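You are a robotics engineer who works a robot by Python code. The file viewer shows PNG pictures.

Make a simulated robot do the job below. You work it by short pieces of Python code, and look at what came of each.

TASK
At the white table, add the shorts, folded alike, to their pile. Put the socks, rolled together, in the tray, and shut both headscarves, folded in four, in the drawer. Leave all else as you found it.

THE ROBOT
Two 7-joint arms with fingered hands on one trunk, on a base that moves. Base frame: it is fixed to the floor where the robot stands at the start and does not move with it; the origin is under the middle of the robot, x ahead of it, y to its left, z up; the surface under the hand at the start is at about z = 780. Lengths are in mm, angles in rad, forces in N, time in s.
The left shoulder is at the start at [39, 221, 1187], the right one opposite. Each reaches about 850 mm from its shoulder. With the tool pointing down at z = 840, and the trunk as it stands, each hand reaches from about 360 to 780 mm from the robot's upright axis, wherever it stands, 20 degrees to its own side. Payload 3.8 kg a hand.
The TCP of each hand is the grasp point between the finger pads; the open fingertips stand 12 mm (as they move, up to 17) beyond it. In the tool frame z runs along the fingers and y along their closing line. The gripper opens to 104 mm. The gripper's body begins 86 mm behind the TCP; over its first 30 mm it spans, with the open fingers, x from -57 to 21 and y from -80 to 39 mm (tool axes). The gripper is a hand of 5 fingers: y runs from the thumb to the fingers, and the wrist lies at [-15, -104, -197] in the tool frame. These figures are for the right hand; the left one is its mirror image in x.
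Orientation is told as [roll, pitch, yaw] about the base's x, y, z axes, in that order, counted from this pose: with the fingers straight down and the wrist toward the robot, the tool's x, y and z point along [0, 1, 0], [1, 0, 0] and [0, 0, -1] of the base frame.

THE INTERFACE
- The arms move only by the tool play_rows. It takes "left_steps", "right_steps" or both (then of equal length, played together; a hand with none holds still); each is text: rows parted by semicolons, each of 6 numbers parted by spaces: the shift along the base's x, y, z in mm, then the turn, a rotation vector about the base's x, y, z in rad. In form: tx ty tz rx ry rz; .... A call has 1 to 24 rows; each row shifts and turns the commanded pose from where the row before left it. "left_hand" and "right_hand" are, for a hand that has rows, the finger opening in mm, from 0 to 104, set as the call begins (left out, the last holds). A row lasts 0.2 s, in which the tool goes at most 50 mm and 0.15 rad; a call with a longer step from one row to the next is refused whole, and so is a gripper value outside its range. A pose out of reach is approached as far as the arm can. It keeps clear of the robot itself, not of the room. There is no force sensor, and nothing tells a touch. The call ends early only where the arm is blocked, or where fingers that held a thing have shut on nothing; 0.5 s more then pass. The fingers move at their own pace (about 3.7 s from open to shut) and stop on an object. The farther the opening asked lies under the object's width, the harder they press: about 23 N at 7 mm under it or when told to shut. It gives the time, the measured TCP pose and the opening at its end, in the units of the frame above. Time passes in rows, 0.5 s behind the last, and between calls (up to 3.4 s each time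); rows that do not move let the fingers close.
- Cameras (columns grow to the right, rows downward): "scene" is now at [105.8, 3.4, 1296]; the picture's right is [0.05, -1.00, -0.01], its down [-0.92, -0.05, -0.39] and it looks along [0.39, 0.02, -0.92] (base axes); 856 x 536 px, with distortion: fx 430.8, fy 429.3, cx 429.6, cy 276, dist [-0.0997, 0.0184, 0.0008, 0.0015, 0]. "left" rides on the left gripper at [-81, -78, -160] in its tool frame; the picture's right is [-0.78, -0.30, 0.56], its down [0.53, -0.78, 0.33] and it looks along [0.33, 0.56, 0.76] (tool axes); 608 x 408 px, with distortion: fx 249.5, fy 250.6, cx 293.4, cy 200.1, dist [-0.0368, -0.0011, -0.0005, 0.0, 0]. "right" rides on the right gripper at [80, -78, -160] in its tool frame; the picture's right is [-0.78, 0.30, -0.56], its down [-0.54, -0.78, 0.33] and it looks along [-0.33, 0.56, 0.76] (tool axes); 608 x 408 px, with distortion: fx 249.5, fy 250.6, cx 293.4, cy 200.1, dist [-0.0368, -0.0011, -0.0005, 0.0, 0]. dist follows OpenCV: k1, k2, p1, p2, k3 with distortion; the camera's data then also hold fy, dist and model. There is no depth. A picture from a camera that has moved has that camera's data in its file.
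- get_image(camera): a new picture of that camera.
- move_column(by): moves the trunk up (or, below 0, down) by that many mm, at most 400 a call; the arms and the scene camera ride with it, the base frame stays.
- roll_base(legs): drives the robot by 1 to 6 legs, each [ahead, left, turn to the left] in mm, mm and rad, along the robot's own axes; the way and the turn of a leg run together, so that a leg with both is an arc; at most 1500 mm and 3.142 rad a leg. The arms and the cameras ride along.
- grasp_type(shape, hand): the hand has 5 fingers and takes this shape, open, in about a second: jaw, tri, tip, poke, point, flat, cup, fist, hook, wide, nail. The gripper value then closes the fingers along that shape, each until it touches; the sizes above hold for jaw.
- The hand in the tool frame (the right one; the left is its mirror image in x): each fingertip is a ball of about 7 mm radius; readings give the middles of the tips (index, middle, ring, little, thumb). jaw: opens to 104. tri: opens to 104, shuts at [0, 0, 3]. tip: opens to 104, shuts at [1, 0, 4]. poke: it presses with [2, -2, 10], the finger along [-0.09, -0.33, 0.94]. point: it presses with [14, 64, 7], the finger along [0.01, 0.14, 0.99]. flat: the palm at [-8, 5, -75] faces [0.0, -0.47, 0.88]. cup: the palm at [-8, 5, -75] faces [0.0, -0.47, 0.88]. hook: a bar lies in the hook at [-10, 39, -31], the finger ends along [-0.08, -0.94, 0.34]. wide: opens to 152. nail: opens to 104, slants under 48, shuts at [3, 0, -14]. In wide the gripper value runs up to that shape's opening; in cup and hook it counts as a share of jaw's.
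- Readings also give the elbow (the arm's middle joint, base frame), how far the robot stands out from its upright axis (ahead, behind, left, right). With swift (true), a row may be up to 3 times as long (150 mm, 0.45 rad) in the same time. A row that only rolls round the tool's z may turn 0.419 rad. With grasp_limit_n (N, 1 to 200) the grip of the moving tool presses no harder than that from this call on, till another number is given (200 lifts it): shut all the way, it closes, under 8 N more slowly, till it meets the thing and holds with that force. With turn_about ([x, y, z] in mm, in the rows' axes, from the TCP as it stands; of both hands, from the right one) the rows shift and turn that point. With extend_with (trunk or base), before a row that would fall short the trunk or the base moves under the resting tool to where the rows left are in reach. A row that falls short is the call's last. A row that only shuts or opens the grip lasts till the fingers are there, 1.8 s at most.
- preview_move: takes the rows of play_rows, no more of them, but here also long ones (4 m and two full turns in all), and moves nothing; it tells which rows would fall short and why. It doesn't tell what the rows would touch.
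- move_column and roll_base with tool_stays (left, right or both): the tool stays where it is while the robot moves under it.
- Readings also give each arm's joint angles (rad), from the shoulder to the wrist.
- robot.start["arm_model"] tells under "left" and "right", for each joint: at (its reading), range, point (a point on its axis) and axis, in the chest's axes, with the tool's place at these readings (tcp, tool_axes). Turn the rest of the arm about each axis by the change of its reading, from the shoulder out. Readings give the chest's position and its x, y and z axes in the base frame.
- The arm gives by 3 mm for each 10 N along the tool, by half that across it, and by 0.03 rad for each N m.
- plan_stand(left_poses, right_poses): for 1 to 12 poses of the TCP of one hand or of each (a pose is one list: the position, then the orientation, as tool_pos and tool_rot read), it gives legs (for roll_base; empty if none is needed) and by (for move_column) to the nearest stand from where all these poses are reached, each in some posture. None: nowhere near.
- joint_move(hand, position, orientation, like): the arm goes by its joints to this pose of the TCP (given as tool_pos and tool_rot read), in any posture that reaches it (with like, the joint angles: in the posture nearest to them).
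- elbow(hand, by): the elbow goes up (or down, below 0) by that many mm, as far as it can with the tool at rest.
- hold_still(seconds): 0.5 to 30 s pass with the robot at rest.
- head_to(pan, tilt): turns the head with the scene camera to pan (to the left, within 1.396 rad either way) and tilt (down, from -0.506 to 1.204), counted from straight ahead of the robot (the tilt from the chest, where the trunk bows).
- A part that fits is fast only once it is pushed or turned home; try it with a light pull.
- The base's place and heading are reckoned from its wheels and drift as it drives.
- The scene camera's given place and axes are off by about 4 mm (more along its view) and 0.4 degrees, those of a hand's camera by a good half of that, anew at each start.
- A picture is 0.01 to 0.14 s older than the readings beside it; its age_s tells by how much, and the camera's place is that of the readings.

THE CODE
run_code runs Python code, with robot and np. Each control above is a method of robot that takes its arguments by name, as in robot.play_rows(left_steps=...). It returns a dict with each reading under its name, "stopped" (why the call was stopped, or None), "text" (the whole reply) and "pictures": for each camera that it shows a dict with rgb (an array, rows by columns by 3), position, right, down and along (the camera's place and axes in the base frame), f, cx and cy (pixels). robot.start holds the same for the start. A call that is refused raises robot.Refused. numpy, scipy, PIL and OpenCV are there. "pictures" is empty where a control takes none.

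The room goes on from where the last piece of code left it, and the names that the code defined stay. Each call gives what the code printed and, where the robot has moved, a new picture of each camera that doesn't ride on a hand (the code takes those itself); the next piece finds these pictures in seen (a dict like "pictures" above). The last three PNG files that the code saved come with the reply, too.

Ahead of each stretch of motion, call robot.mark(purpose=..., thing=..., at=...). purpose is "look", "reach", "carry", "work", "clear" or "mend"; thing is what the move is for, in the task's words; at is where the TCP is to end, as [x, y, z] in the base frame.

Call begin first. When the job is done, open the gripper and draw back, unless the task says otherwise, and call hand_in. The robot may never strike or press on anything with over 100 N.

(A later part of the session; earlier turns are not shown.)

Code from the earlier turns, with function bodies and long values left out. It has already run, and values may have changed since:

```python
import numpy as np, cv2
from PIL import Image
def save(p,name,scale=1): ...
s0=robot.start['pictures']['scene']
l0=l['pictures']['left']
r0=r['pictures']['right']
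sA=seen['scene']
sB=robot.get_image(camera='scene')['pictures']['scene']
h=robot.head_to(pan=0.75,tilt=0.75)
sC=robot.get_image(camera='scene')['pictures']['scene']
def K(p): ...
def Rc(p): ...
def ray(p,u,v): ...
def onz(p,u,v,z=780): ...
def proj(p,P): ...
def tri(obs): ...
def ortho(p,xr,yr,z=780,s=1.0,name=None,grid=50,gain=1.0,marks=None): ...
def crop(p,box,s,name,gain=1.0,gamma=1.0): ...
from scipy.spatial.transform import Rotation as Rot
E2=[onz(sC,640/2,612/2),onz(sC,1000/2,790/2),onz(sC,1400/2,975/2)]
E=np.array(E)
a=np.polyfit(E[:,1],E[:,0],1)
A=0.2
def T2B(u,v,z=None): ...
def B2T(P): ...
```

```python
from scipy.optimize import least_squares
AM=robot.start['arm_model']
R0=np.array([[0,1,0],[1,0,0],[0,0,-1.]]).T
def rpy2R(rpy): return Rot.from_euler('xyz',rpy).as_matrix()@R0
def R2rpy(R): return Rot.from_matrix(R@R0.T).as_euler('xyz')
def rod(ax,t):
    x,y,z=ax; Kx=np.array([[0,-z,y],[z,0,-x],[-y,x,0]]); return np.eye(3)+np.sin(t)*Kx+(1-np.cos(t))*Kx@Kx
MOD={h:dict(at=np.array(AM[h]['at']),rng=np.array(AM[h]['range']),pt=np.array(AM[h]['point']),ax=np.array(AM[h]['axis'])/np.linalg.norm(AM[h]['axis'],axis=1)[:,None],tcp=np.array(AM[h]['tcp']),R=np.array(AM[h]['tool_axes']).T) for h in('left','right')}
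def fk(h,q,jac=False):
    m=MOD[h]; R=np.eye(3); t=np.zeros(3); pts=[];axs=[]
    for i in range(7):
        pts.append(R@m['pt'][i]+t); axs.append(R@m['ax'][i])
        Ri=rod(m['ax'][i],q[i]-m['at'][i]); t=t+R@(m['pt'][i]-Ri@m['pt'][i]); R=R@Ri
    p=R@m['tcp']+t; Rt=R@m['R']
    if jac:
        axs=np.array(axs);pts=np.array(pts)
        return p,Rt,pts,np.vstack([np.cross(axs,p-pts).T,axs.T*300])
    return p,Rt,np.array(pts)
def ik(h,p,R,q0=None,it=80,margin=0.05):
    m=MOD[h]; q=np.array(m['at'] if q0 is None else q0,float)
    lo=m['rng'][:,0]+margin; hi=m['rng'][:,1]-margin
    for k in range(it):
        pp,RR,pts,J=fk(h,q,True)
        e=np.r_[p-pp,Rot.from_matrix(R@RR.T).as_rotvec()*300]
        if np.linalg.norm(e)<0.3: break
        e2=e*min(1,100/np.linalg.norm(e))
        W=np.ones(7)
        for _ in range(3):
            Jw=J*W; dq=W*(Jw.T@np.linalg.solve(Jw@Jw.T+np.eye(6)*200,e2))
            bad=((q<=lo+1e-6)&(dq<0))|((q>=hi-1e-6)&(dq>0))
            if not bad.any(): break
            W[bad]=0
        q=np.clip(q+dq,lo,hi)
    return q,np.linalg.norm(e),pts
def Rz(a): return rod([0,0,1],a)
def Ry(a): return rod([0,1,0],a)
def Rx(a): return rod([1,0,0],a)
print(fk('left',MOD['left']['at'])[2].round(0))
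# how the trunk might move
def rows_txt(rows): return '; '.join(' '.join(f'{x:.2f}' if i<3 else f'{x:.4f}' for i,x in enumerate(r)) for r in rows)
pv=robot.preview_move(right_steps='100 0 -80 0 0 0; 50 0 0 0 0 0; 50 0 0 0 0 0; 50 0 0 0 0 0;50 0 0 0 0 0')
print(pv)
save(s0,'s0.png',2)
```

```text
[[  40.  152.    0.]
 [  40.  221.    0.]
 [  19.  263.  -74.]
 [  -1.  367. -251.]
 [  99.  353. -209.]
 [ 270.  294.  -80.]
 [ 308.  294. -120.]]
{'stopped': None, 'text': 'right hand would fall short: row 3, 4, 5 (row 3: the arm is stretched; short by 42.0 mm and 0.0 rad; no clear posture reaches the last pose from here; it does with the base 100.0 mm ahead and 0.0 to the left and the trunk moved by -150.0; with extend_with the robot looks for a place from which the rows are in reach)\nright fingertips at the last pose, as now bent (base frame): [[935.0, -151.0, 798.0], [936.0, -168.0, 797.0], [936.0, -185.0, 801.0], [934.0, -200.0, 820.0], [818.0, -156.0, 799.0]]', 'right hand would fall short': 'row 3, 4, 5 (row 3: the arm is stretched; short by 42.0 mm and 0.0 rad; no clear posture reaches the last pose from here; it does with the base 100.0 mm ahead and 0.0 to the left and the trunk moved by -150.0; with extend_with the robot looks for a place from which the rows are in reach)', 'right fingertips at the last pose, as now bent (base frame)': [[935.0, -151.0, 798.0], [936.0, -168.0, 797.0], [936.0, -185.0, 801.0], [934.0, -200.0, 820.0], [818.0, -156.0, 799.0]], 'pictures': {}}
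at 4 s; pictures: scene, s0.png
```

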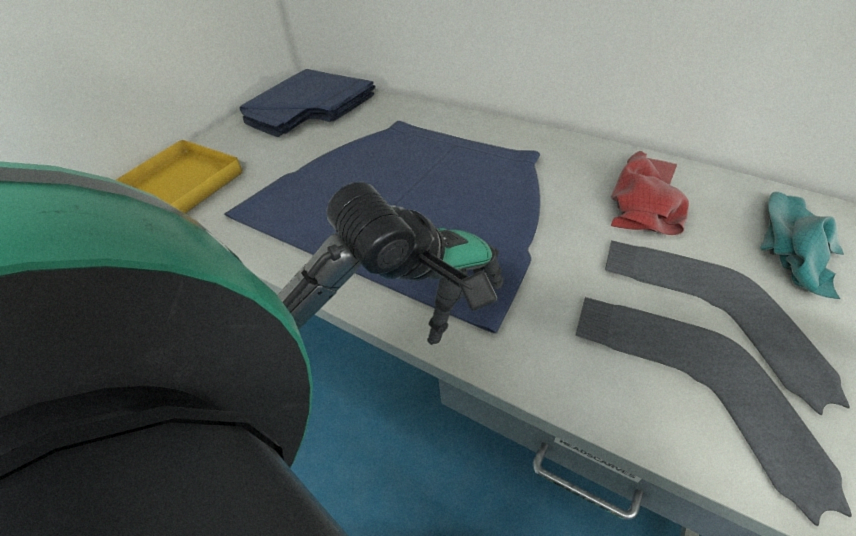

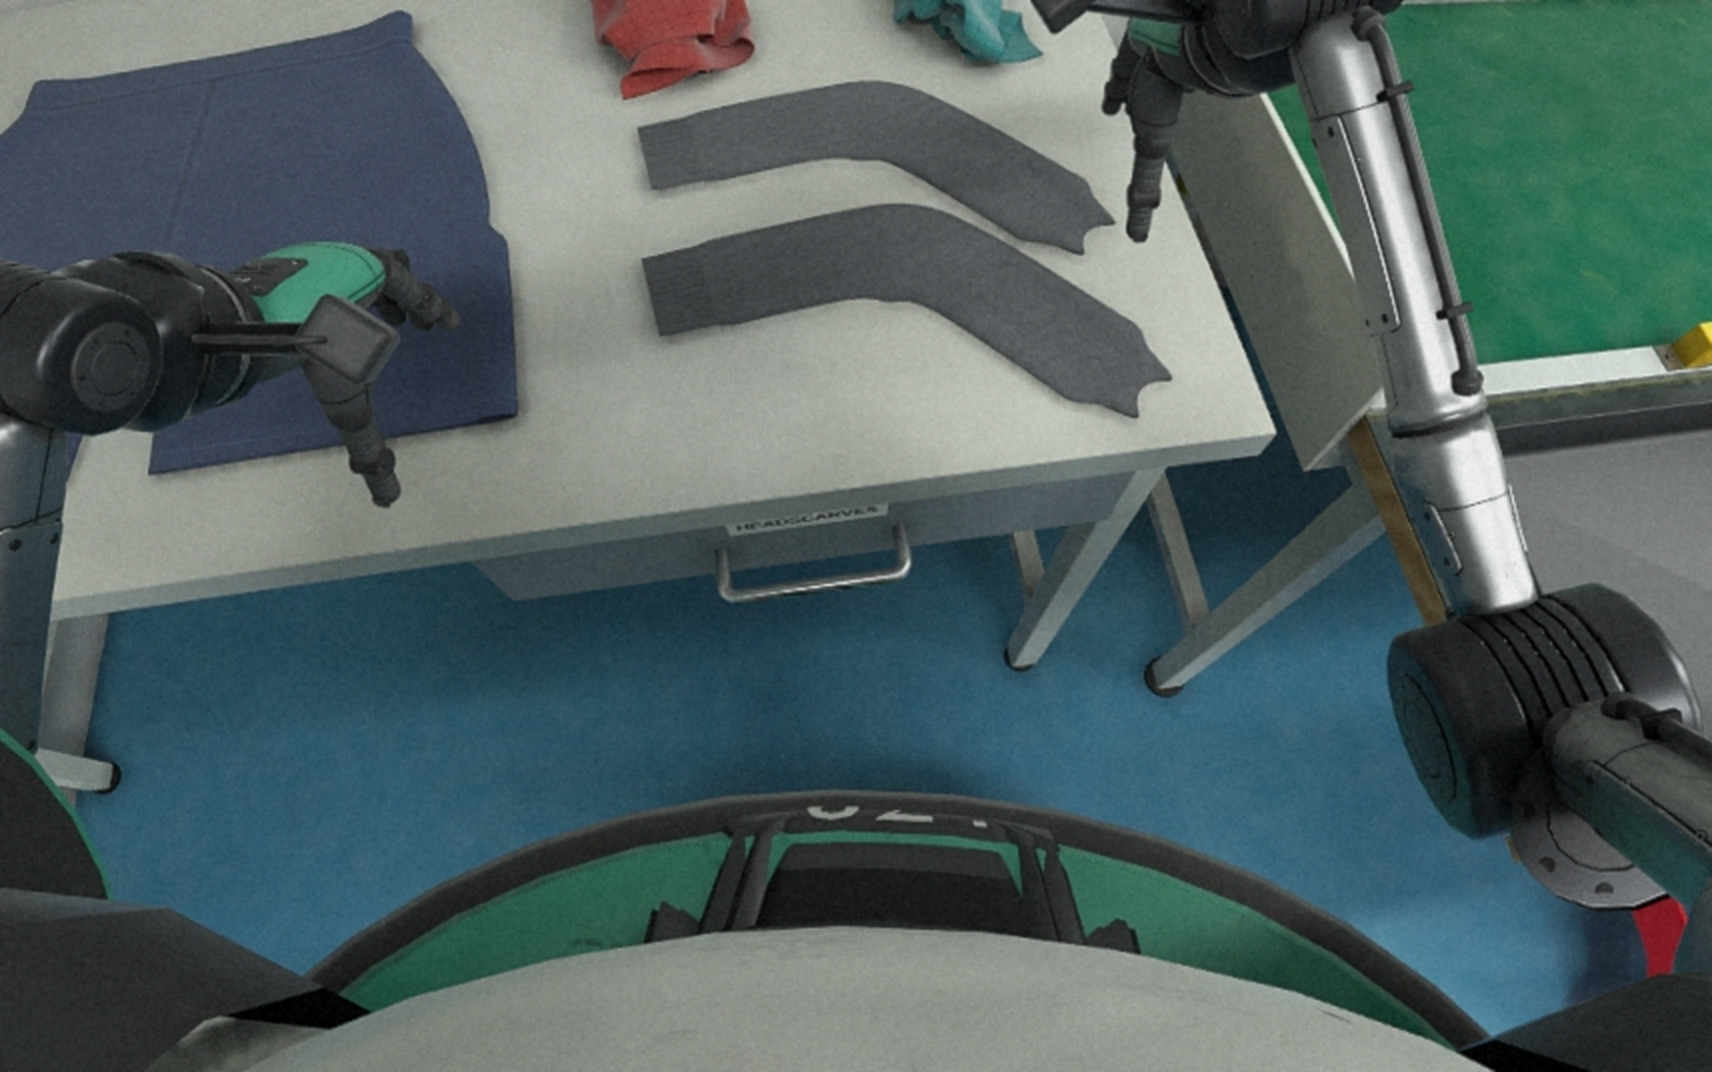

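```python
for nm,p,u,v,z in [('midfoot',s0,105,775,10),('rfoot',s0,1020,658,10),('otherfoot',s0,1163,680,10),('midfoot A',sA,85,1052,10),('leg left top',sB,95,915,750),('leg left top2',sB,130,925,750)]:
    print(nm,B2T(onz(p,u/2,v/2,z)).round(0))
for z in (100,200,300):
    print(z,[onz(l0,u/1.5,v/1.5,z).round(0) for u,v in [(712,545),(740,495),(800,450),(905,420),(840,585)]])
crop(s0,(0,280,120,420),7,'c1.png',gain=1.3,gamma=0.8)
crop(sB,(0,400,240,536),5,'c2.png',gain=1.3,gamma=0.8)
crop(l0,(180,250,608,408),3,'c3.png',gain=1.3,gamma=0.8)
```

```text
midfoot [ 446. 1150.   10.]
rfoot [ 433. -311.   10.]
otherfoot [ 364. -523.   10.]
midfoot A [ 448. 1138.   10.]
leg left top [374. 941. 750.]
leg left top2 [381. 891. 750.]
100 [array([150., 277., 100.]), array([208., 187., 100.]), array([237.,  58., 100.]), array([ 215., -102.,  100.]), array([ 40., 133., 100.])]
200 [array([165., 269., 200.]), array([216., 188., 200.]), array([242.,  73., 200.]), array([223., -70., 200.]), array([ 66., 140., 200.])]
300 [array([179., 261., 300.]), array([224., 189., 300.]), array([248.,  87., 300.]), array([231., -38., 300.]), array([ 92., 147., 300.])]
at 4 s; pictures: c1.png, c2.png, c3.png
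```

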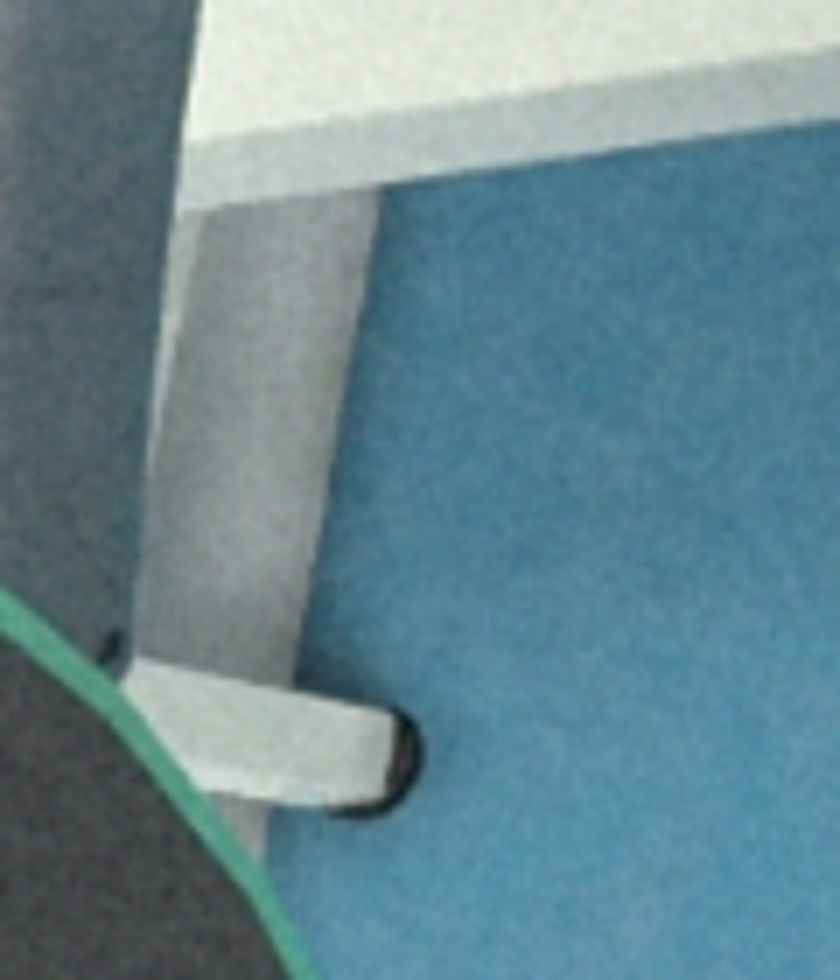

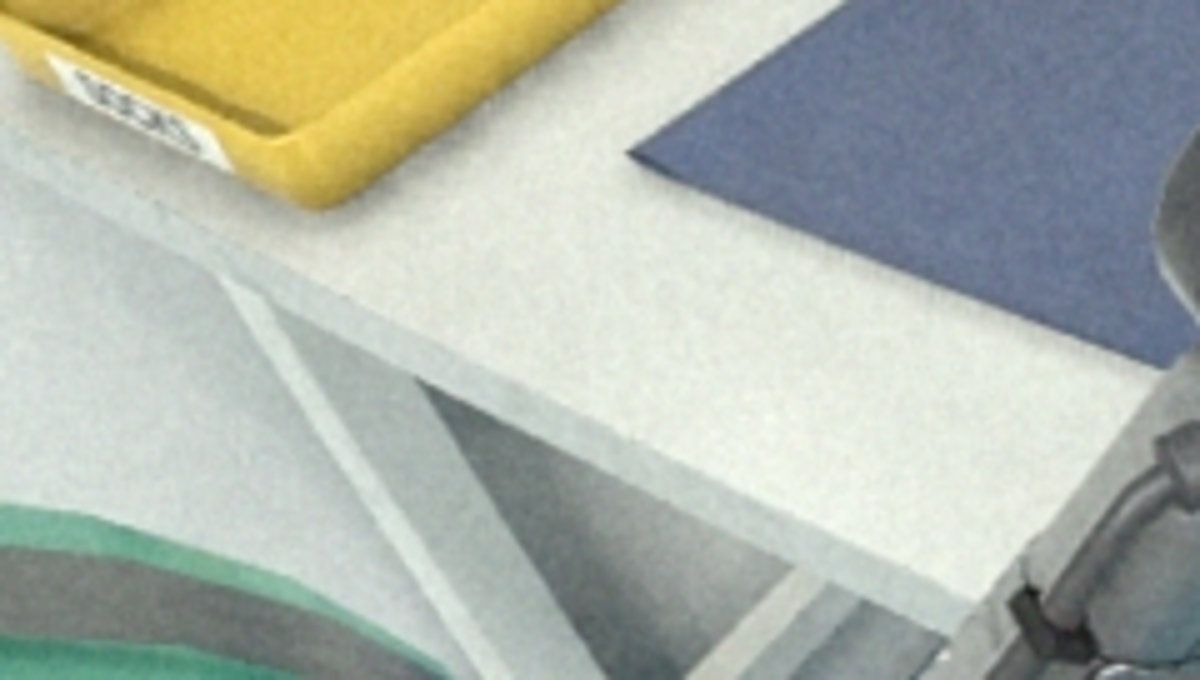

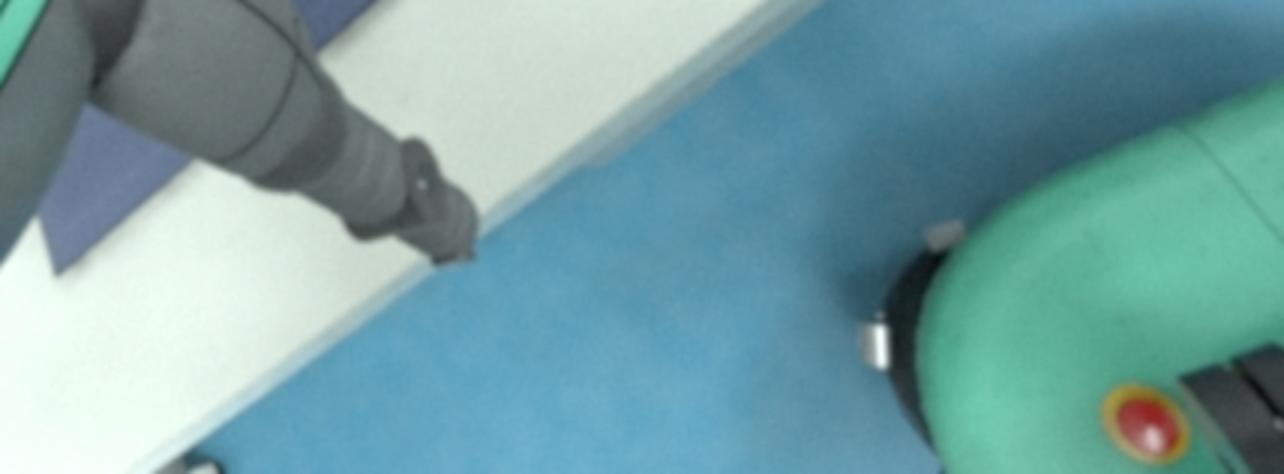

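```python
import re
for x in (720,740,760,780,800,820,840,860,880,900,930):
    pv=robot.preview_move(right_steps=f'{x-577} -50 -90 0 0 0')
    print(x,pv.get('right hand would fall short'))
for x in (250,280,310,340):
    pv=robot.preview_move(left_steps=f'40 -100 0 0 0 -0.7; {x-404} -320 -90 0 0 -0.8',right_steps='100 -150 0 0 0 0;0 0 0 0 0 0')
    print(x,pv['text'][:400])
```

```text
720 None
740 row 1 (row 1: the arm is stretched; short by 6.0 mm and 0.0 rad; the last pose is in reach with the trunk moved by -100.0 mm; with extend_with the robot looks for a place from which the rows are in reach)
760 row 1 (row 1: the arm is stretched; short by 26.0 mm and 0.0 rad; the last pose is in reach with the trunk moved by -150.0 mm; with extend_with the robot looks for a place from which the rows are in reach)
780 row 1 (row 1: the arm is stretched; short by 46.0 mm and 0.0 rad; the last pose is in reach with the trunk moved by -200.0 mm; with extend_with the robot looks for a place from which the rows are in reach)
800 row 1 (row 1: the arm is stretched; short by 65.0 mm and 0.0 rad; the last pose is in reach with the trunk moved by -200.0 mm; with extend_with the robot looks for a place from which the rows are in reach)
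820 row 1 (row 1: the arm is stretched; short by 85.0 mm and 0.0 rad; the last pose is in reach with the trunk moved by -250.0 mm; with extend_with the robot looks for a place from which the rows are in reach)
840 row 1 (row 1: the arm is stretched; short by 104.0 mm and 0.0 rad; the last pose is in reach with the trunk moved by -200.0 mm; with extend_with the robot looks for a place from which the rows are in reach)
860 row 1 (row 1: the arm is stretched; short by 123.0 mm and 0.0 rad; the last pose is in reach with the trunk moved by -250.0 mm; with extend_with the robot looks for a place from which the rows are in reach)
880 row 1 (row 1: the arm is stretched; short by 142.0 mm and 0.0 rad; no clear posture reaches the last pose from here; it does with the base 200.0 mm ahead and 0.0 to the left; with extend_with the robot looks for a place from which the rows are in reach)
900 row 1 (row 1: the arm is stretched; short by 162.0 mm and 0.0 rad; no clear posture reaches the last pose from here; it does with the base 200.0 mm ahead and 0.0 to the left and the trunk moved by -150.0; with extend_with the robot looks for a place from which the rows are in reach)
930 row 1 (row 1: the arm is stretched; short by 191.0 mm and 0.0 rad; no clear posture reaches the last pose from here; it does with the base 200.0 mm ahead and 0.0 to the left and the trunk moved by -150.0; with extend_with the robot looks for a place from which the rows are in reach)
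250 every row is in reach
left fingertips at the last pose, as now bent (base frame): [[247.0, -199.0, 794.0], [265.0, -199.0, 793.0], [282.0, -199.0, 797.0], [296.0, -195.0, 816.0], [246.0, -82.0, 795.0]]
right fingertips at the last pose, as now bent (base frame): [[735.0, -301.0, 878.0], [736.0, -318.0, 877.0], [736.0, -335.0, 881.0], [734.0, -350.0, 900.0], [618.0, -306.0, 879.0]]
280 every row is in reach
left fingertips at the last pose, as now bent (base frame): [[277.0, -199.0, 794.0], [295.0, -199.0, 793.0], [312.0, -199.0, 797.0], [326.0, -195.0, 816.0], [276.0, -82.0, 795.0]]
right fingertips at the last pose, as now bent (base frame): [[735.0, -301.0, 878.0], [736.0, -318.0, 877.0], [736.0, -335.0, 881.0], [734.0, -350.0, 900.0], [618.0, -306.0, 879.0]]
310 every row is in reach
left fingertips at the last pose, as now bent (base frame): [[307.0, -199.0, 794.0], [325.0, -199.0, 793.0], [342.0, -199.0, 797.0], [356.0, -195.0, 816.0], [306.0, -82.0, 795.0]]
right fingertips at the last pose, as now bent (base frame): [[735.0, -301.0, 878.0], [736.0, -318.0, 877.0], [736.0, -335.0, 881.0], [734.0, -350.0, 900.0], [618.0, -306.0, 879.0]]
340 every row is in reach
left fingertips at the last pose, as now bent (base frame): [[337.0, -199.0, 794.0], [355.0, -199.0, 793.0], [372.0, -199.0, 797.0], [386.0, -195.0, 816.0], [336.0, -82.0, 795.0]]
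right fingertips at the last pose, as now bent (base frame): [[735.0, -301.0, 878.0], [736.0, -318.0, 877.0], [736.0, -335.0, 881.0], [734.0, -350.0, 900.0], [618.0, -306.0, 879.0]]
at 4 s; pictures: scene
```

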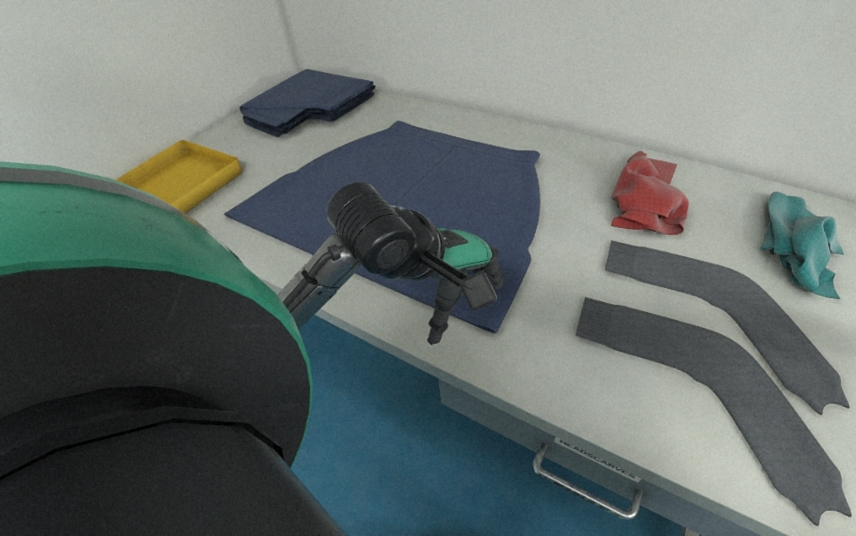

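```python
from scipy.spatial.transform import Slerp
ST={}
CMD={}
def upd(r,sync=False):
    for k,v in r.items():
        if k not in('pictures','text'): ST[k]=v
    if sync:
        for h in('left','right'): CMD[h]=(np.array(ST[h+'_tool_pos'],float),rpy2R(ST[h+'_tool_rot']))
upd(h,True)
def brief(r=None):
    for h in('left','right'):
        p=np.array(ST[h+'_tool_pos']); 
        print(h,'pos',p,'T',B2T(p).round(1),'rot',ST[h+'_tool_rot'],'w',ST[h+'_gripper_width'],'err',(p-CMD[h][0]).round(1),'elbow',ST[h+'_elbow'])
    print('t',ST['time'],'base',ST['robot x, y, heading'],'chest',ST['chest position'],'stopped',ST.get('stopped'))
    if r is not None:
        for k in r:
            if 'short' in k or 'block' in k or 'note' in k: print(k,r[k])
def path_rows(h,wps,n=None,step=40,rstep=0.13,ease=True,start=None):
    """wps: list of (pos,R or None). returns list of poses"""
    p0,R0_=CMD[h] if start is None else start
    P=[p0];Rs=[R0_]
    for p,R in wps:
        P.append(np.array(p,float)); Rs.append(Rs[-1] if R is None else R)
    c=[max(np.linalg.norm(P[i+1]-P[i])/step,np.linalg.norm(Rot.from_matrix(Rs[i+1]@Rs[i].T).as_rotvec())/rstep,1e-6) for i in range(len(P)-1)]
    s=np.r_[0,np.cumsum(c)]
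    need=int(np.ceil(s[-1]-1e-3))+(1 if ease and s[-1]>2 else 0)
    if n is None: return max(need,1)
    w=np.ones(n)
    if ease and n>=3: w[0]=0.5;w[-1]=0.5
    ts=np.cumsum(w)/w.sum()*s[-1]; ts=np.minimum(ts,s[-1])
    sl=Slerp(s,Rot.from_matrix(np.array(Rs))); P=np.array(P)
    return [(np.array([np.interp(t,s,P[:,k]) for k in range(3)]),sl(t).as_matrix()) for t in ts]
def poses2rows(h,poses):
    p,R=CMD[h]; rows=[]
    for q,Q in poses:
        rows.append(np.r_[q-p,Rot.from_matrix(Q@R.T).as_rotvec()]); p,R=q,Q
    return rows
def play(L=None,R=None,lw=None,rw=None,preview=False,quiet=False,**kw):
    """L,R lists of poses (equal length)"""
    n=len(L or R); r=None
    if preview:
        a={}
        if L: a['left_steps']=rows_txt(poses2rows('left',L)[:24])
        if R: a['right_steps']=rows_txt(poses2rows('right',R)[:24])
        pv=robot.preview_move(**a); print('\n'.join(l for l in pv['text'].split('\n') if 'fingertips' not in l)); return pv
    for i in range(0,n,24):
        a=dict(kw)
        if L:
            a['left_steps']=rows_txt(poses2rows('left',L[i:i+24]))
            if lw is not None: a['left_hand']=lw
        if R:
            a['right_steps']=rows_txt(poses2rows('right',R[i:i+24]))
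            if rw is not None: a['right_hand']=rw
        r=robot.play_rows(**a)
        if L: CMD['left']=L[i:i+24][-1]
        if R: CMD['right']=R[i:i+24][-1]
        upd(r)
        bad=r['stopped'] or any('short' in k for k in r)
        if bad:
            print('!!',r['text']); upd(r,True); break
    if not quiet: brief(r)
    return r
def go(L=None,R=None,lw=None,rw=None,step=40,rstep=0.13,n=None,ease=True,hold=0,**kw):
    ns=[path_rows(h,w,None,step,rstep,ease) for h,w in(('left',L),('right',R)) if w]
    n=max(ns+[n or 1])
    PL=path_rows('left',L,n,step,rstep,ease) if L else None
    PR=path_rows('right',R,n,step,rstep,ease) if R else None
    if hold:
        if PL: PL=PL+[PL[-1]]*hold
        if PR: PR=PR+[PR[-1]]*hold
    return play(PL,PR,lw,rw,**kw)
def OT(yaw_deg,pitch_deg=0,roll_deg=0):
    """orientation: yaw relative to table; pitch>0: fingers lean toward finger side (tool y); roll about closing line"""
    return Rz(A+np.radians(yaw_deg))@Ry(-np.radians(pitch_deg))@Rx(np.radians(roll_deg))@R0
def pic(c):
    return robot.get_image(camera=c)['pictures'][c]
robot.mark(purpose='reach',thing='shorts',at=[867,504,795])
go(L=[([630,190,900],OT(-50))],R=[([440,-130,900],OT(85))],lw=55,rw=55,preview=True)
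r=go(L=[([630,190,900],OT(-50))],R=[([440,-130,900],OT(85))],lw=55,rw=55)
print(r['text'])
r=robot.move_column(by=-200,tool_stays='both'); upd(r,True); print(r['text'])
save(pic('left'),'l.png',1.5); save(pic('right'),'r.png',1.5)
```

```text
every row is in reach
left pos [630.1 189.5 900. ] T [655.2  60.5 900. ] rot [0.003, 0.004, -0.674] w 54.2 err [ 0.1 -0.5  0. ] elbow [246.0, 318.2, 1004.1]
right pos [ 440.6 -130.9  900.5] T [ 405.8 -215.8  900.5] rot [-0.002, -0.002, 1.682] w 54.2 err [ 0.6 -0.9  0.5] elbow [187.2, -352.0, 970.1]
t 7.0 base [-1.2, 0.6, -0.003] chest [-1.0, 0.0, 1191.0] stopped None
time: 7.0
left_tool_pos: [630.1, 189.5, 900.0]
left_tool_rot: [0.003, 0.004, -0.674]
left_gripper_width: 54.2
left_shape: jaw
left_fingertips: [[-6.2, 34.3, 3.5], [11.3, 34.5, 4.2], [27.6, 34.7, -0.7], [42.3, 36.9, -11.5], [0.3, -35.6, 2.6]]
left_joint angles: [0.846, 0.37, -0.332, 1.307, 0.803, -1.353, -0.44]
left_elbow: [246.0, 318.2, 1004.1]
right_tool_pos: [440.6, -130.9, 900.5]
right_tool_rot: [-0.002, -0.002, 1.682]
right_gripper_width: 54.2
right_shape: jaw
right_fingertips: [[5.5, 34.1, 3.8], [-11.2, 34.1, 3.4], [-27.5, 35.3, 0.2], [-42.8, 37.1, -12.2], [0.1, -34.5, 2.4]]
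right_joint angles: [0.593, 0.499, -0.354, 1.778, 1.29, -1.745, -1.021]
right_elbow: [187.2, -352.0, 970.1]
left joints allow a turn about the tool's z of: [0.873, -2.443]
right joints allow a turn about the tool's z of: [2.618, -2.443]
trunk travel left (down, up): [-263.0, 194.0]
robot x, y, heading: [-1.2, 0.6, -0.003]
stands out: [700.0, 320.0, 380.0, 420.0]
chest position: [-1.0, 0.0, 1191.0]
chest axes: [[0.995, 0.0, -0.0996], [0.0, 1.0, 0.0], [0.0996, 0.0, 0.995]]
head pan, tilt: [0.75, 0.752]
time: 10.5
left_tool_pos: [628.2, 189.7, 903.3]
left_tool_rot: [0.005, -0.002, -0.672]
left_gripper_width: 54.2
left_shape: jaw
left_fingertips: [[-6.2, 34.3, 3.5], [11.3, 34.5, 4.2], [27.6, 34.7, -0.7], [42.3, 36.9, -11.5], [0.3, -35.6, 2.6]]
left_joint angles: [1.426, 0.405, -0.213, 1.66, 0.909, -1.918, -0.148]
left_elbow: [366.1, 330.0, 839.1]
right_tool_pos: [438.5, -130.8, 901.6]
right_tool_rot: [-0.005, -0.003, 1.683]
right_gripper_width: 54.2
right_shape: jaw
right_fingertips: [[5.5, 34.1, 3.8], [-11.2, 34.1, 3.4], [-27.5, 35.3, 0.2], [-42.8, 37.1, -12.2], [0.1, -34.5, 2.4]]
right_joint angles: [1.328, 0.557, -0.272, 2.046, 1.758, -2.007, -0.401]
right_elbow: [338.9, -367.8, 826.1]
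trunk travel left (down, up): [-63.0, 394.0]
robot x, y, heading: [-1.4, 0.7, -0.003]
stands out: [700.0, 320.0, 400.0, 440.0]
chest position: [81.5, -0.7, 969.9]
chest axes: [[0.9215, 0.0007, -0.3883], [-0.0004, 1.0, 0.0008], [0.3883, -0.0006, 0.9215]]
head pan, tilt: [0.75, 0.752]
at 10 s; pictures: scene, l.png, r.png
```

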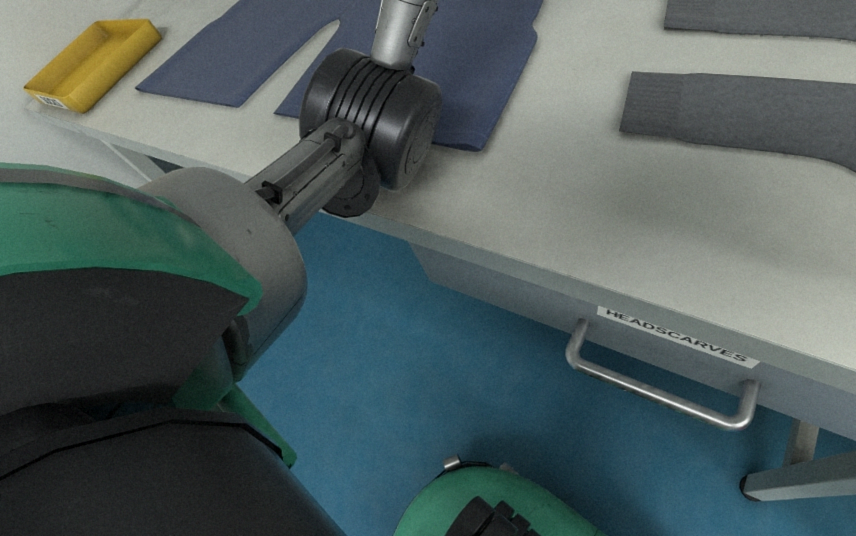

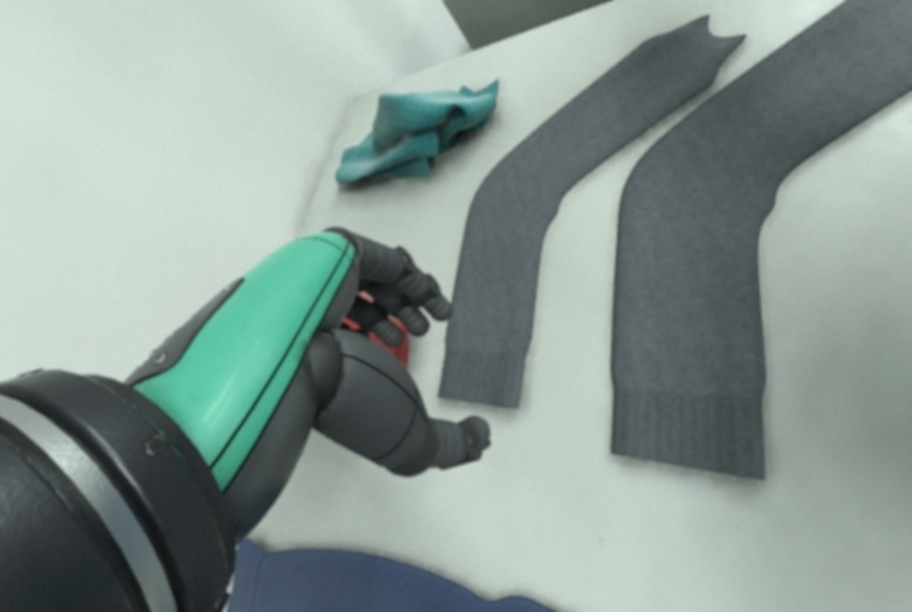

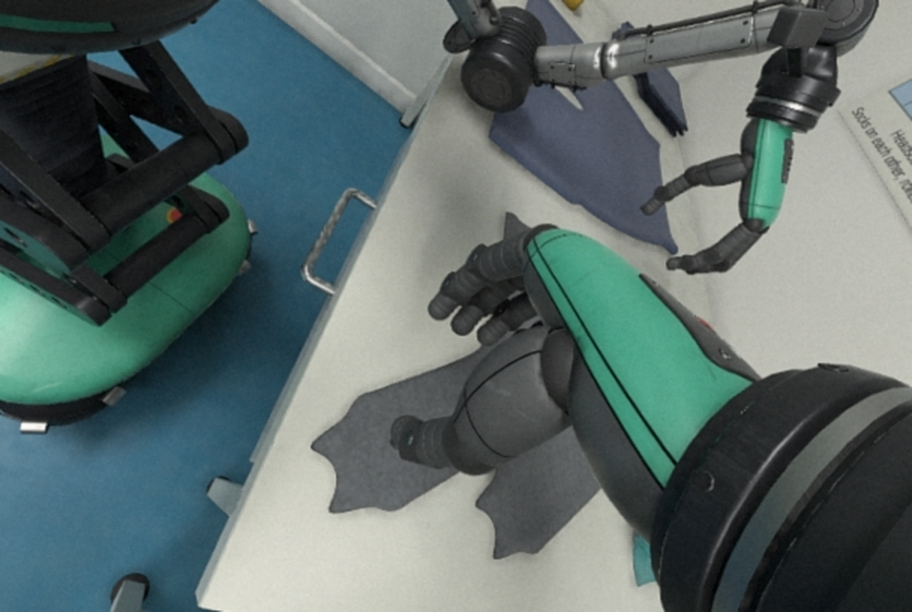

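```python
sD=seen['scene']; rD=pic('right')
print(tri([(sD,372,122),(rD,503/1.5,58/1.5)]), tri([(sD,352,195),(rD,457/1.5,38/1.5)]))
crop(sD,(260,30,470,240),4,'c1.png',gain=1.3,gamma=0.8)
crop(rD,(260,0,420,100),6,'c2.png',gain=1.3,gamma=0.8)
r=robot.elbow(hand='left',by=130); upd(r); brief(r); print(ST['left_joint angles'])
r=robot.elbow(hand='right',by=130); upd(r); brief(r); print(ST['right_joint angles'])
```

```text
(array([362.6, 322.6, 846.7]), array([1.1, 1.1])) (array([304.4, 295.6, 832.1]), array([1.2, 1.2]))
left pos [630.4 190.4 900.4] T [655.7  61.4 900.4] rot [0.0, 0.002, -0.67] w 54.2 err [ 2.2  0.7 -2.9] elbow [313.9, 442.2, 962.0]
right pos [ 440.7 -130.2  900.4] T [ 406.  -215.2  900.4] rot [-0.002, -0.003, 1.683] w 54.2 err [ 2.2  0.6 -1.2] elbow [340.0, -368.0, 825.1]
t 12.2 base [-1.2, 0.6, -0.003] chest [84.0, -0.1, 968.5] stopped None
[1.955, 0.942, -1.131, 1.658, 1.567, -1.353, 0.047]
left pos [630.8 189.6 899.3] T [655.9  60.5 899.3] rot [0.0, 0.002, -0.67] w 54.2 err [ 2.6 -0.1 -4. ] elbow [313.9, 442.0, 960.7]
right pos [ 440.7 -130.4  900. ] T [ 406.  -215.4  900. ] rot [-0.002, -0.002, 1.686] w 54.2 err [ 2.2  0.4 -1.6] elbow [284.1, -464.9, 950.0]
t 13.9 base [-1.2, 0.6, -0.003] chest [85.0, -0.1, 967.6] stopped None
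[1.864, 1.066, -0.995, 2.044, 2.142, -1.494, -0.607]
at 14 s; pictures: scene, c1.png, c2.png
```

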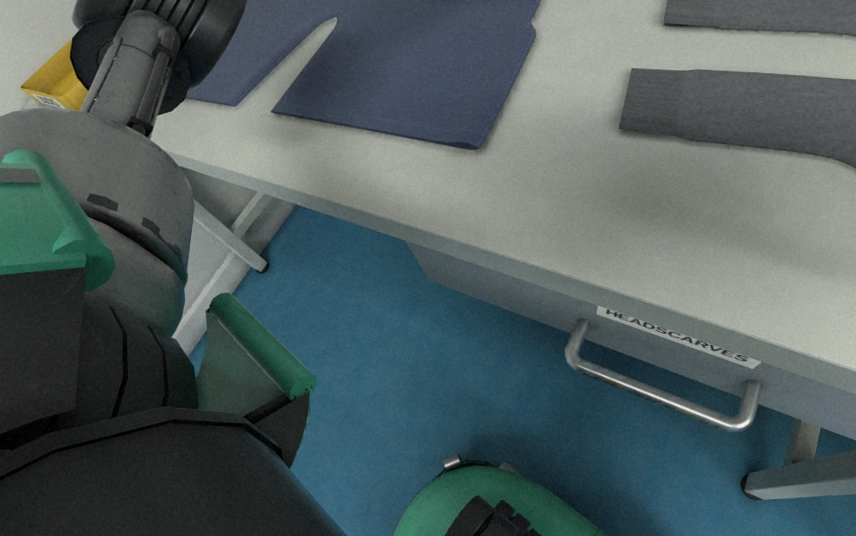

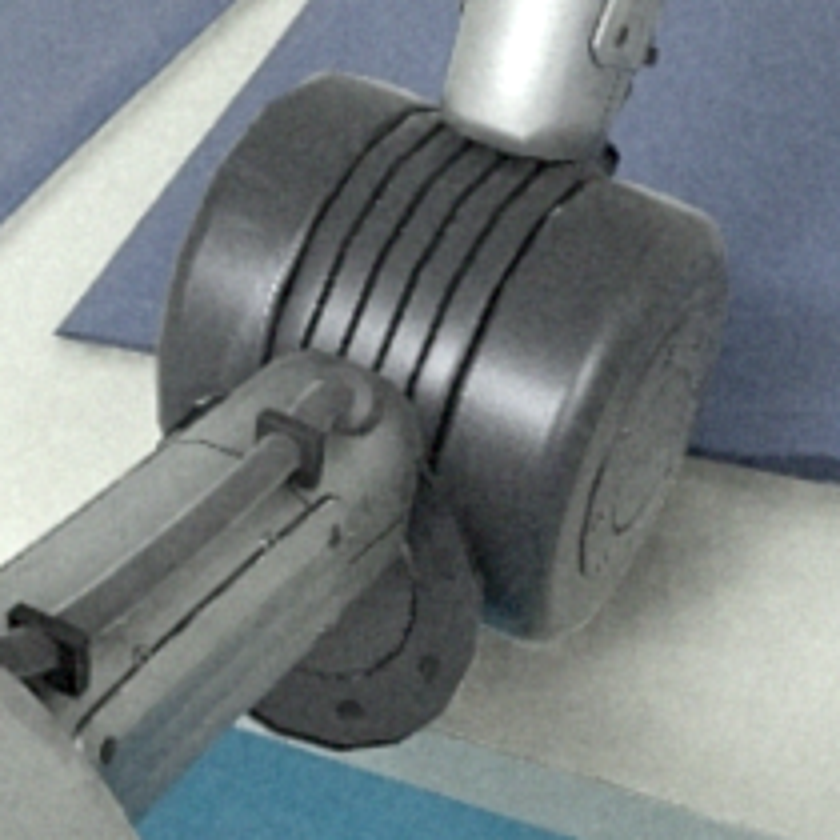

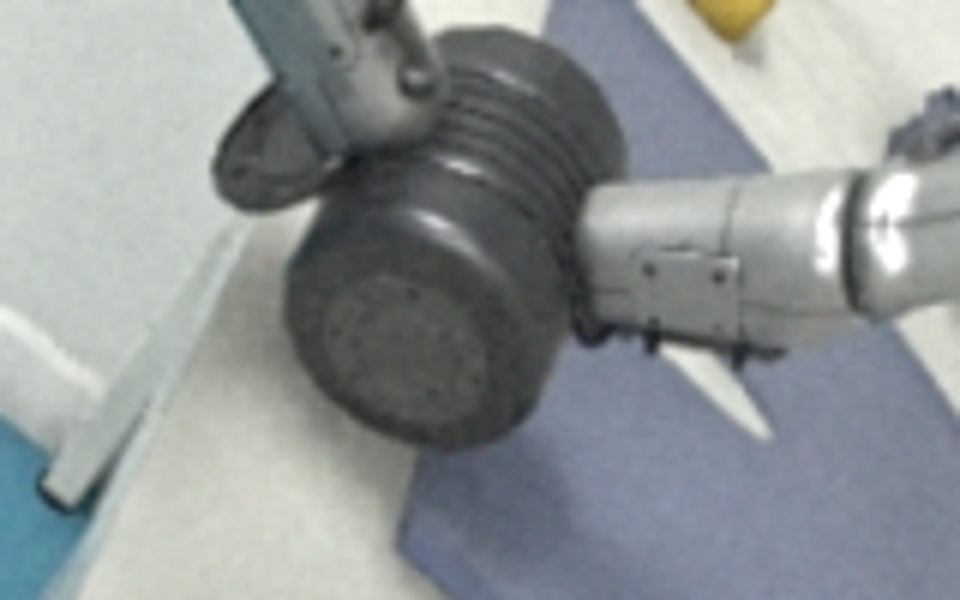

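```python
CMD['left']=(np.array([630,190,900.]),OT(-50)); CMD['right']=(np.array([440,-130,900.]),OT(85))
rE=pic('right'); crop(rE,(0,0,220,300),4,'c1.png',gain=1.5,gamma=0.7)
def ony(p,u,v,y):
    d=ray(p,u,v); o=np.array(p['position']); return o+d*(y-o[1])/d[1]
for y in (60,80,100,120,140):
    print(y,ony(rD,95/1.5,238/1.5,-y).round(0),ony(rD,232/1.5,135/1.5,y).round(0))
for u,v in [(100,52),(160,40),(200,15),(215,2)]:
    print([ony(rD,u/1.5,v/1.5,y).round(0) for y in (-100,-50,0,50,100)])
```

```text
60 [126. -60. 507.] [198.  60. 691.]
80 [157. -80. 577.] [186.  80. 665.]
100 [ 187. -100.  647.] [174. 100. 638.]
120 [ 217. -120.  717.] [162. 120. 612.]
140 [ 248. -140.  788.] [150. 140. 585.]
[array([ 226., -100.,  888.]), array([166., -50., 815.]), array([106.,   0., 741.]), array([ 47.,  50., 668.]), array([-13., 100., 594.])]
[array([ 257., -100.,  922.]), array([211., -50., 863.]), array([165.,   0., 804.]), array([119.,  50., 745.]), array([ 72., 100., 686.])]
[array([ 274., -100.,  947.]), array([234., -50., 899.]), array([195.,  -0., 851.]), array([156.,  50., 803.]), array([117., 100., 754.])]
[array([ 279., -100.,  957.]), array([242., -50., 913.]), array([205.,   0., 868.]), array([168.,  50., 824.]), array([131., 100., 780.])]
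at 14 s; pictures: c1.png
```

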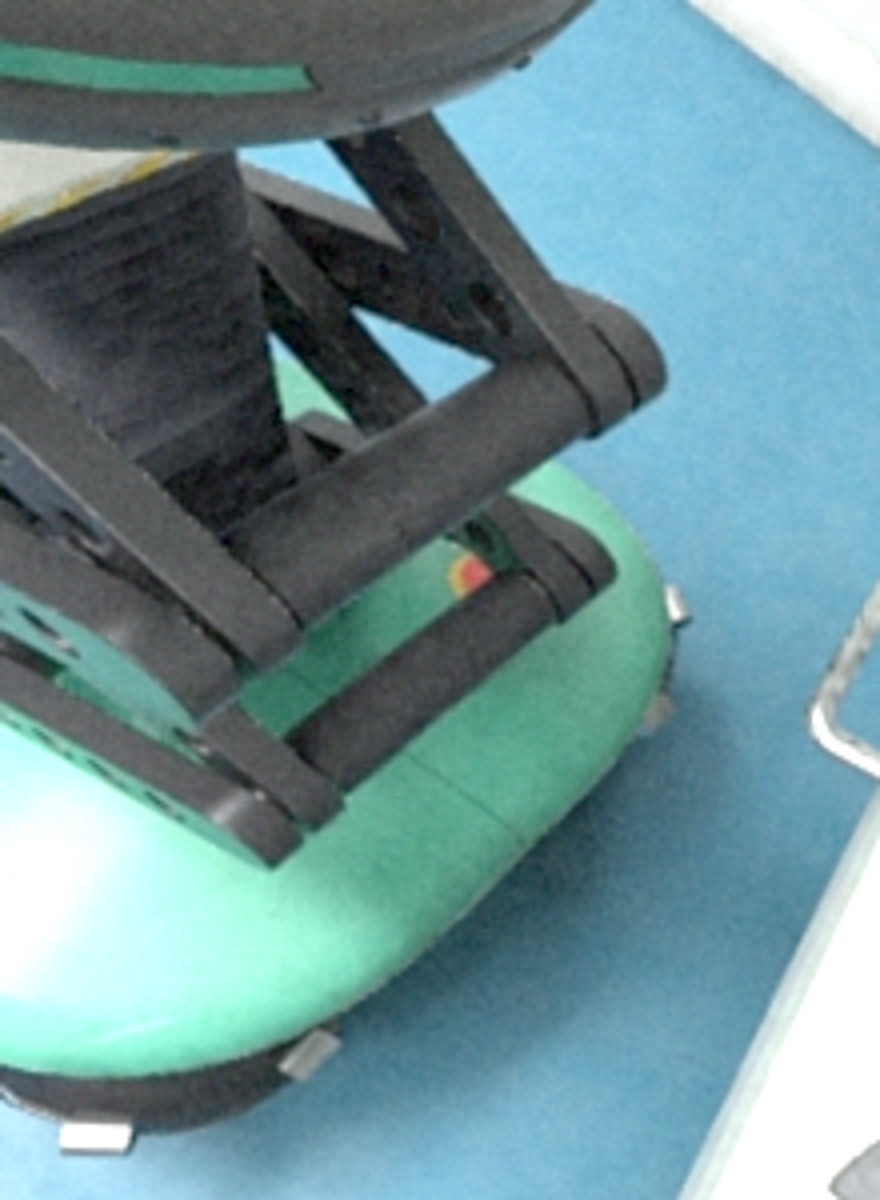

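```python
def basepose(): return np.array(ST['robot x, y, heading'],float)
def roll_to(xy,heading=None,tool_stays=None,via=None):
    b=basepose(); legs=[]
    hd=b[2] if heading is None else heading
    cur=b.copy()
    for tgt in (via or [])+[(xy[0],xy[1],hd)]:
        d=Rz(-cur[2])[:2,:2]@(np.array(tgt[:2])-cur[:2]); dth=tgt[2]-cur[2]
        if abs(dth)>1e-3:  # arc: invert the twist
            V=np.array([[np.sin(dth),-(1-np.cos(dth))],[1-np.cos(dth),np.sin(dth)]])/dth; d=np.linalg.solve(V,d)
        legs.append([float(d[0]),float(d[1]),float(dth)]); cur=np.array(tgt,float)
    kw={'tool_stays':tool_stays} if tool_stays else {}
    r=robot.roll_base(legs=legs,**kw); upd(r); b2=basepose()
    for h in('left','right'):
        if tool_stays in(h,'both'): continue
        p,R=CMD[h]; D=Rz(b2[2]-b[2]); CMD[h]=(D@(p-np.r_[b[:2],0])+np.r_[b2[:2],0],D@R)
    brief(r); return r
r=roll_to((72,351),heading=-0.003)
r=robot.head_to(pan=0.1,tilt=0.38); upd(r)
s1=pic('scene'); save(s1,'s.png',2)
```

```text
left pos [700.7 537.9 899.3] T [793.6 388.  899.3] rot [0.0, 0.002, -0.67] w 54.2 err [ 1.5  4.  -0.7] elbow [384.1, 788.7, 961.0]
right pos [510.8 217.7 899.9] T [543.9 111.9 899.9] rot [-0.002, -0.002, 1.686] w 54.2 err [ 0.9  4.2 -0.1] elbow [354.9, -117.2, 949.8]
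t 16.6 base [68.4, 343.2, -0.001] chest [154.5, 348.2, 968.0] stopped None
at 18 s; pictures: scene, s.png
```

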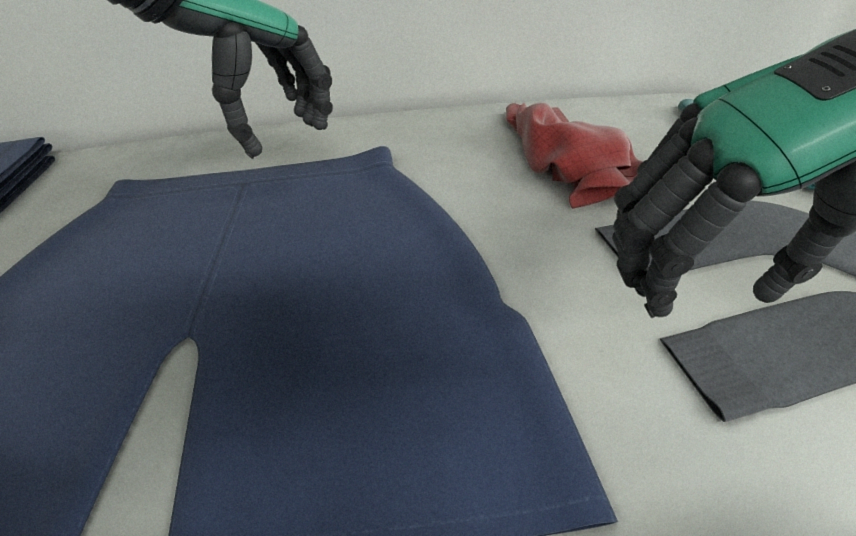

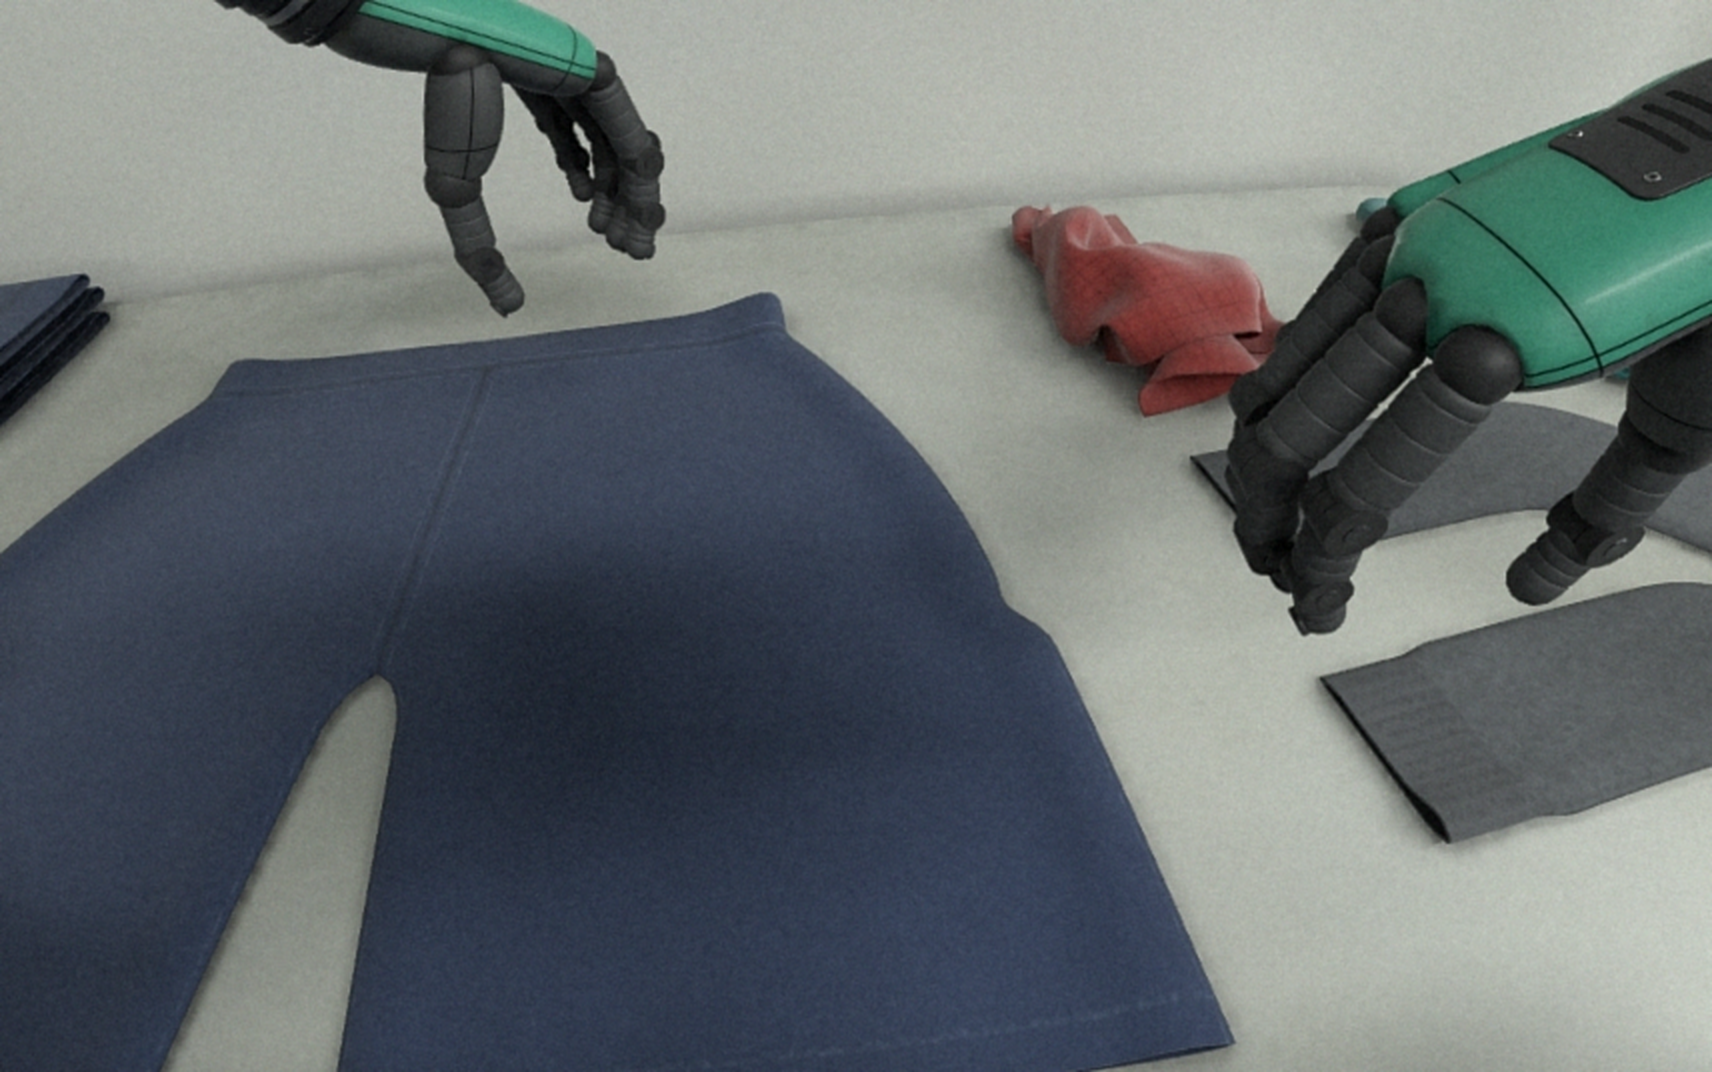

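```python
def orthoT(p,ur,vr,z=783,s=1.0,name=None,grid=50,gain=1.0,gamma=1.0,marks=None):
    us=np.arange(ur[1],ur[0],-1/s); vs=np.arange(vr[1],vr[0],-1/s)
    V,U=np.meshgrid(vs,us); X=U*np.cos(A)-V*np.sin(A); Y=U*np.sin(A)+V*np.cos(A)
    P=np.stack([X.ravel(),Y.ravel(),np.full(X.size,z)],1)
    uv=proj(p,P).astype(np.float32)
    im=cv2.remap(p['rgb'],uv[:,0].reshape(X.shape),uv[:,1].reshape(X.shape),cv2.INTER_CUBIC)
    im=np.clip((im/255.)**gamma*gain*255,0,255).astype(np.uint8).copy()
    if grid:
        ov=im.copy()
        xs=range(int(np.ceil(ur[0]/grid))*grid,int(ur[1])+1,grid); ys=range(int(np.ceil(vr[0]/grid))*grid,int(vr[1])+1,grid)
        for x in xs:
            r=int(round((ur[1]-x)*s)); cv2.line(ov,(0,r),(im.shape[1],r),(255,255,0),1)
        for y in ys:
            c=int(round((vr[1]-y)*s)); cv2.line(ov,(c,0),(c,im.shape[0]),(255,255,0),1)
        im=cv2.addWeighted(ov,0.22,im,0.78,0)
        for x in xs:
            r=int(round((ur[1]-x)*s)); cv2.putText(im,str(x),(2,r-2),0,0.42,(255,0,0),1)
        for y in ys:
            c=int(round((vr[1]-y)*s)); cv2.putText(im,str(y),(c+2,12),0,0.42,(255,0,0),1)
    if marks is not None:
        for m in marks:
            cv2.circle(im,(int(round((vr[1]-m[1])*s)),int(round((ur[1]-m[0])*s))),3,(0,255,0),-1)
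    if name: Image.fromarray(im).save(name)
    return im
def sync():
    for h in('left','right'): CMD[h]=(np.array(ST[h+'_tool_pos'],float),rpy2R(ST[h+'_tool_rot']))
sync()
def TT(p,u,v,z=783,s=2): return B2T(onz(p,u/s,v/s,z)).round(0)
print(s1['position'])
for nm,u,v in [('waistR',778,293),('waistL',232,361),('crotch',379,675),('hemR',1233,1041),('cuff',1321,679),('cuff',1451,838)]: print(nm,TT(s1,u,v))
orthoT(s1,(400,1150),(50,950),s=1.4,name='o.png',gamma=0.8)
l1=pic('left'); r1=pic('right')
save(l1,'l.png',1.5); save(r1,'r.png',1.5)
go(L=[(T2B(948,322,830),OT(-50)),(T2B(948,322,790),None)],R=[(T2B(486,192,830),OT(85)),(T2B(486,192,790),None)],preview=True)
```

```text
[ 335.5  356.9 1077.7]
waistR [967. 292. 783.]
waistL [958. 690. 783.]
crotch [650. 486. 783.]
hemR [462. 170. 783.]
cuff [592.  78. 783.]
cuff [515.  63. 783.]
every row is in reach
at 18 s; pictures: scene, o.png, l.png, r.png
```

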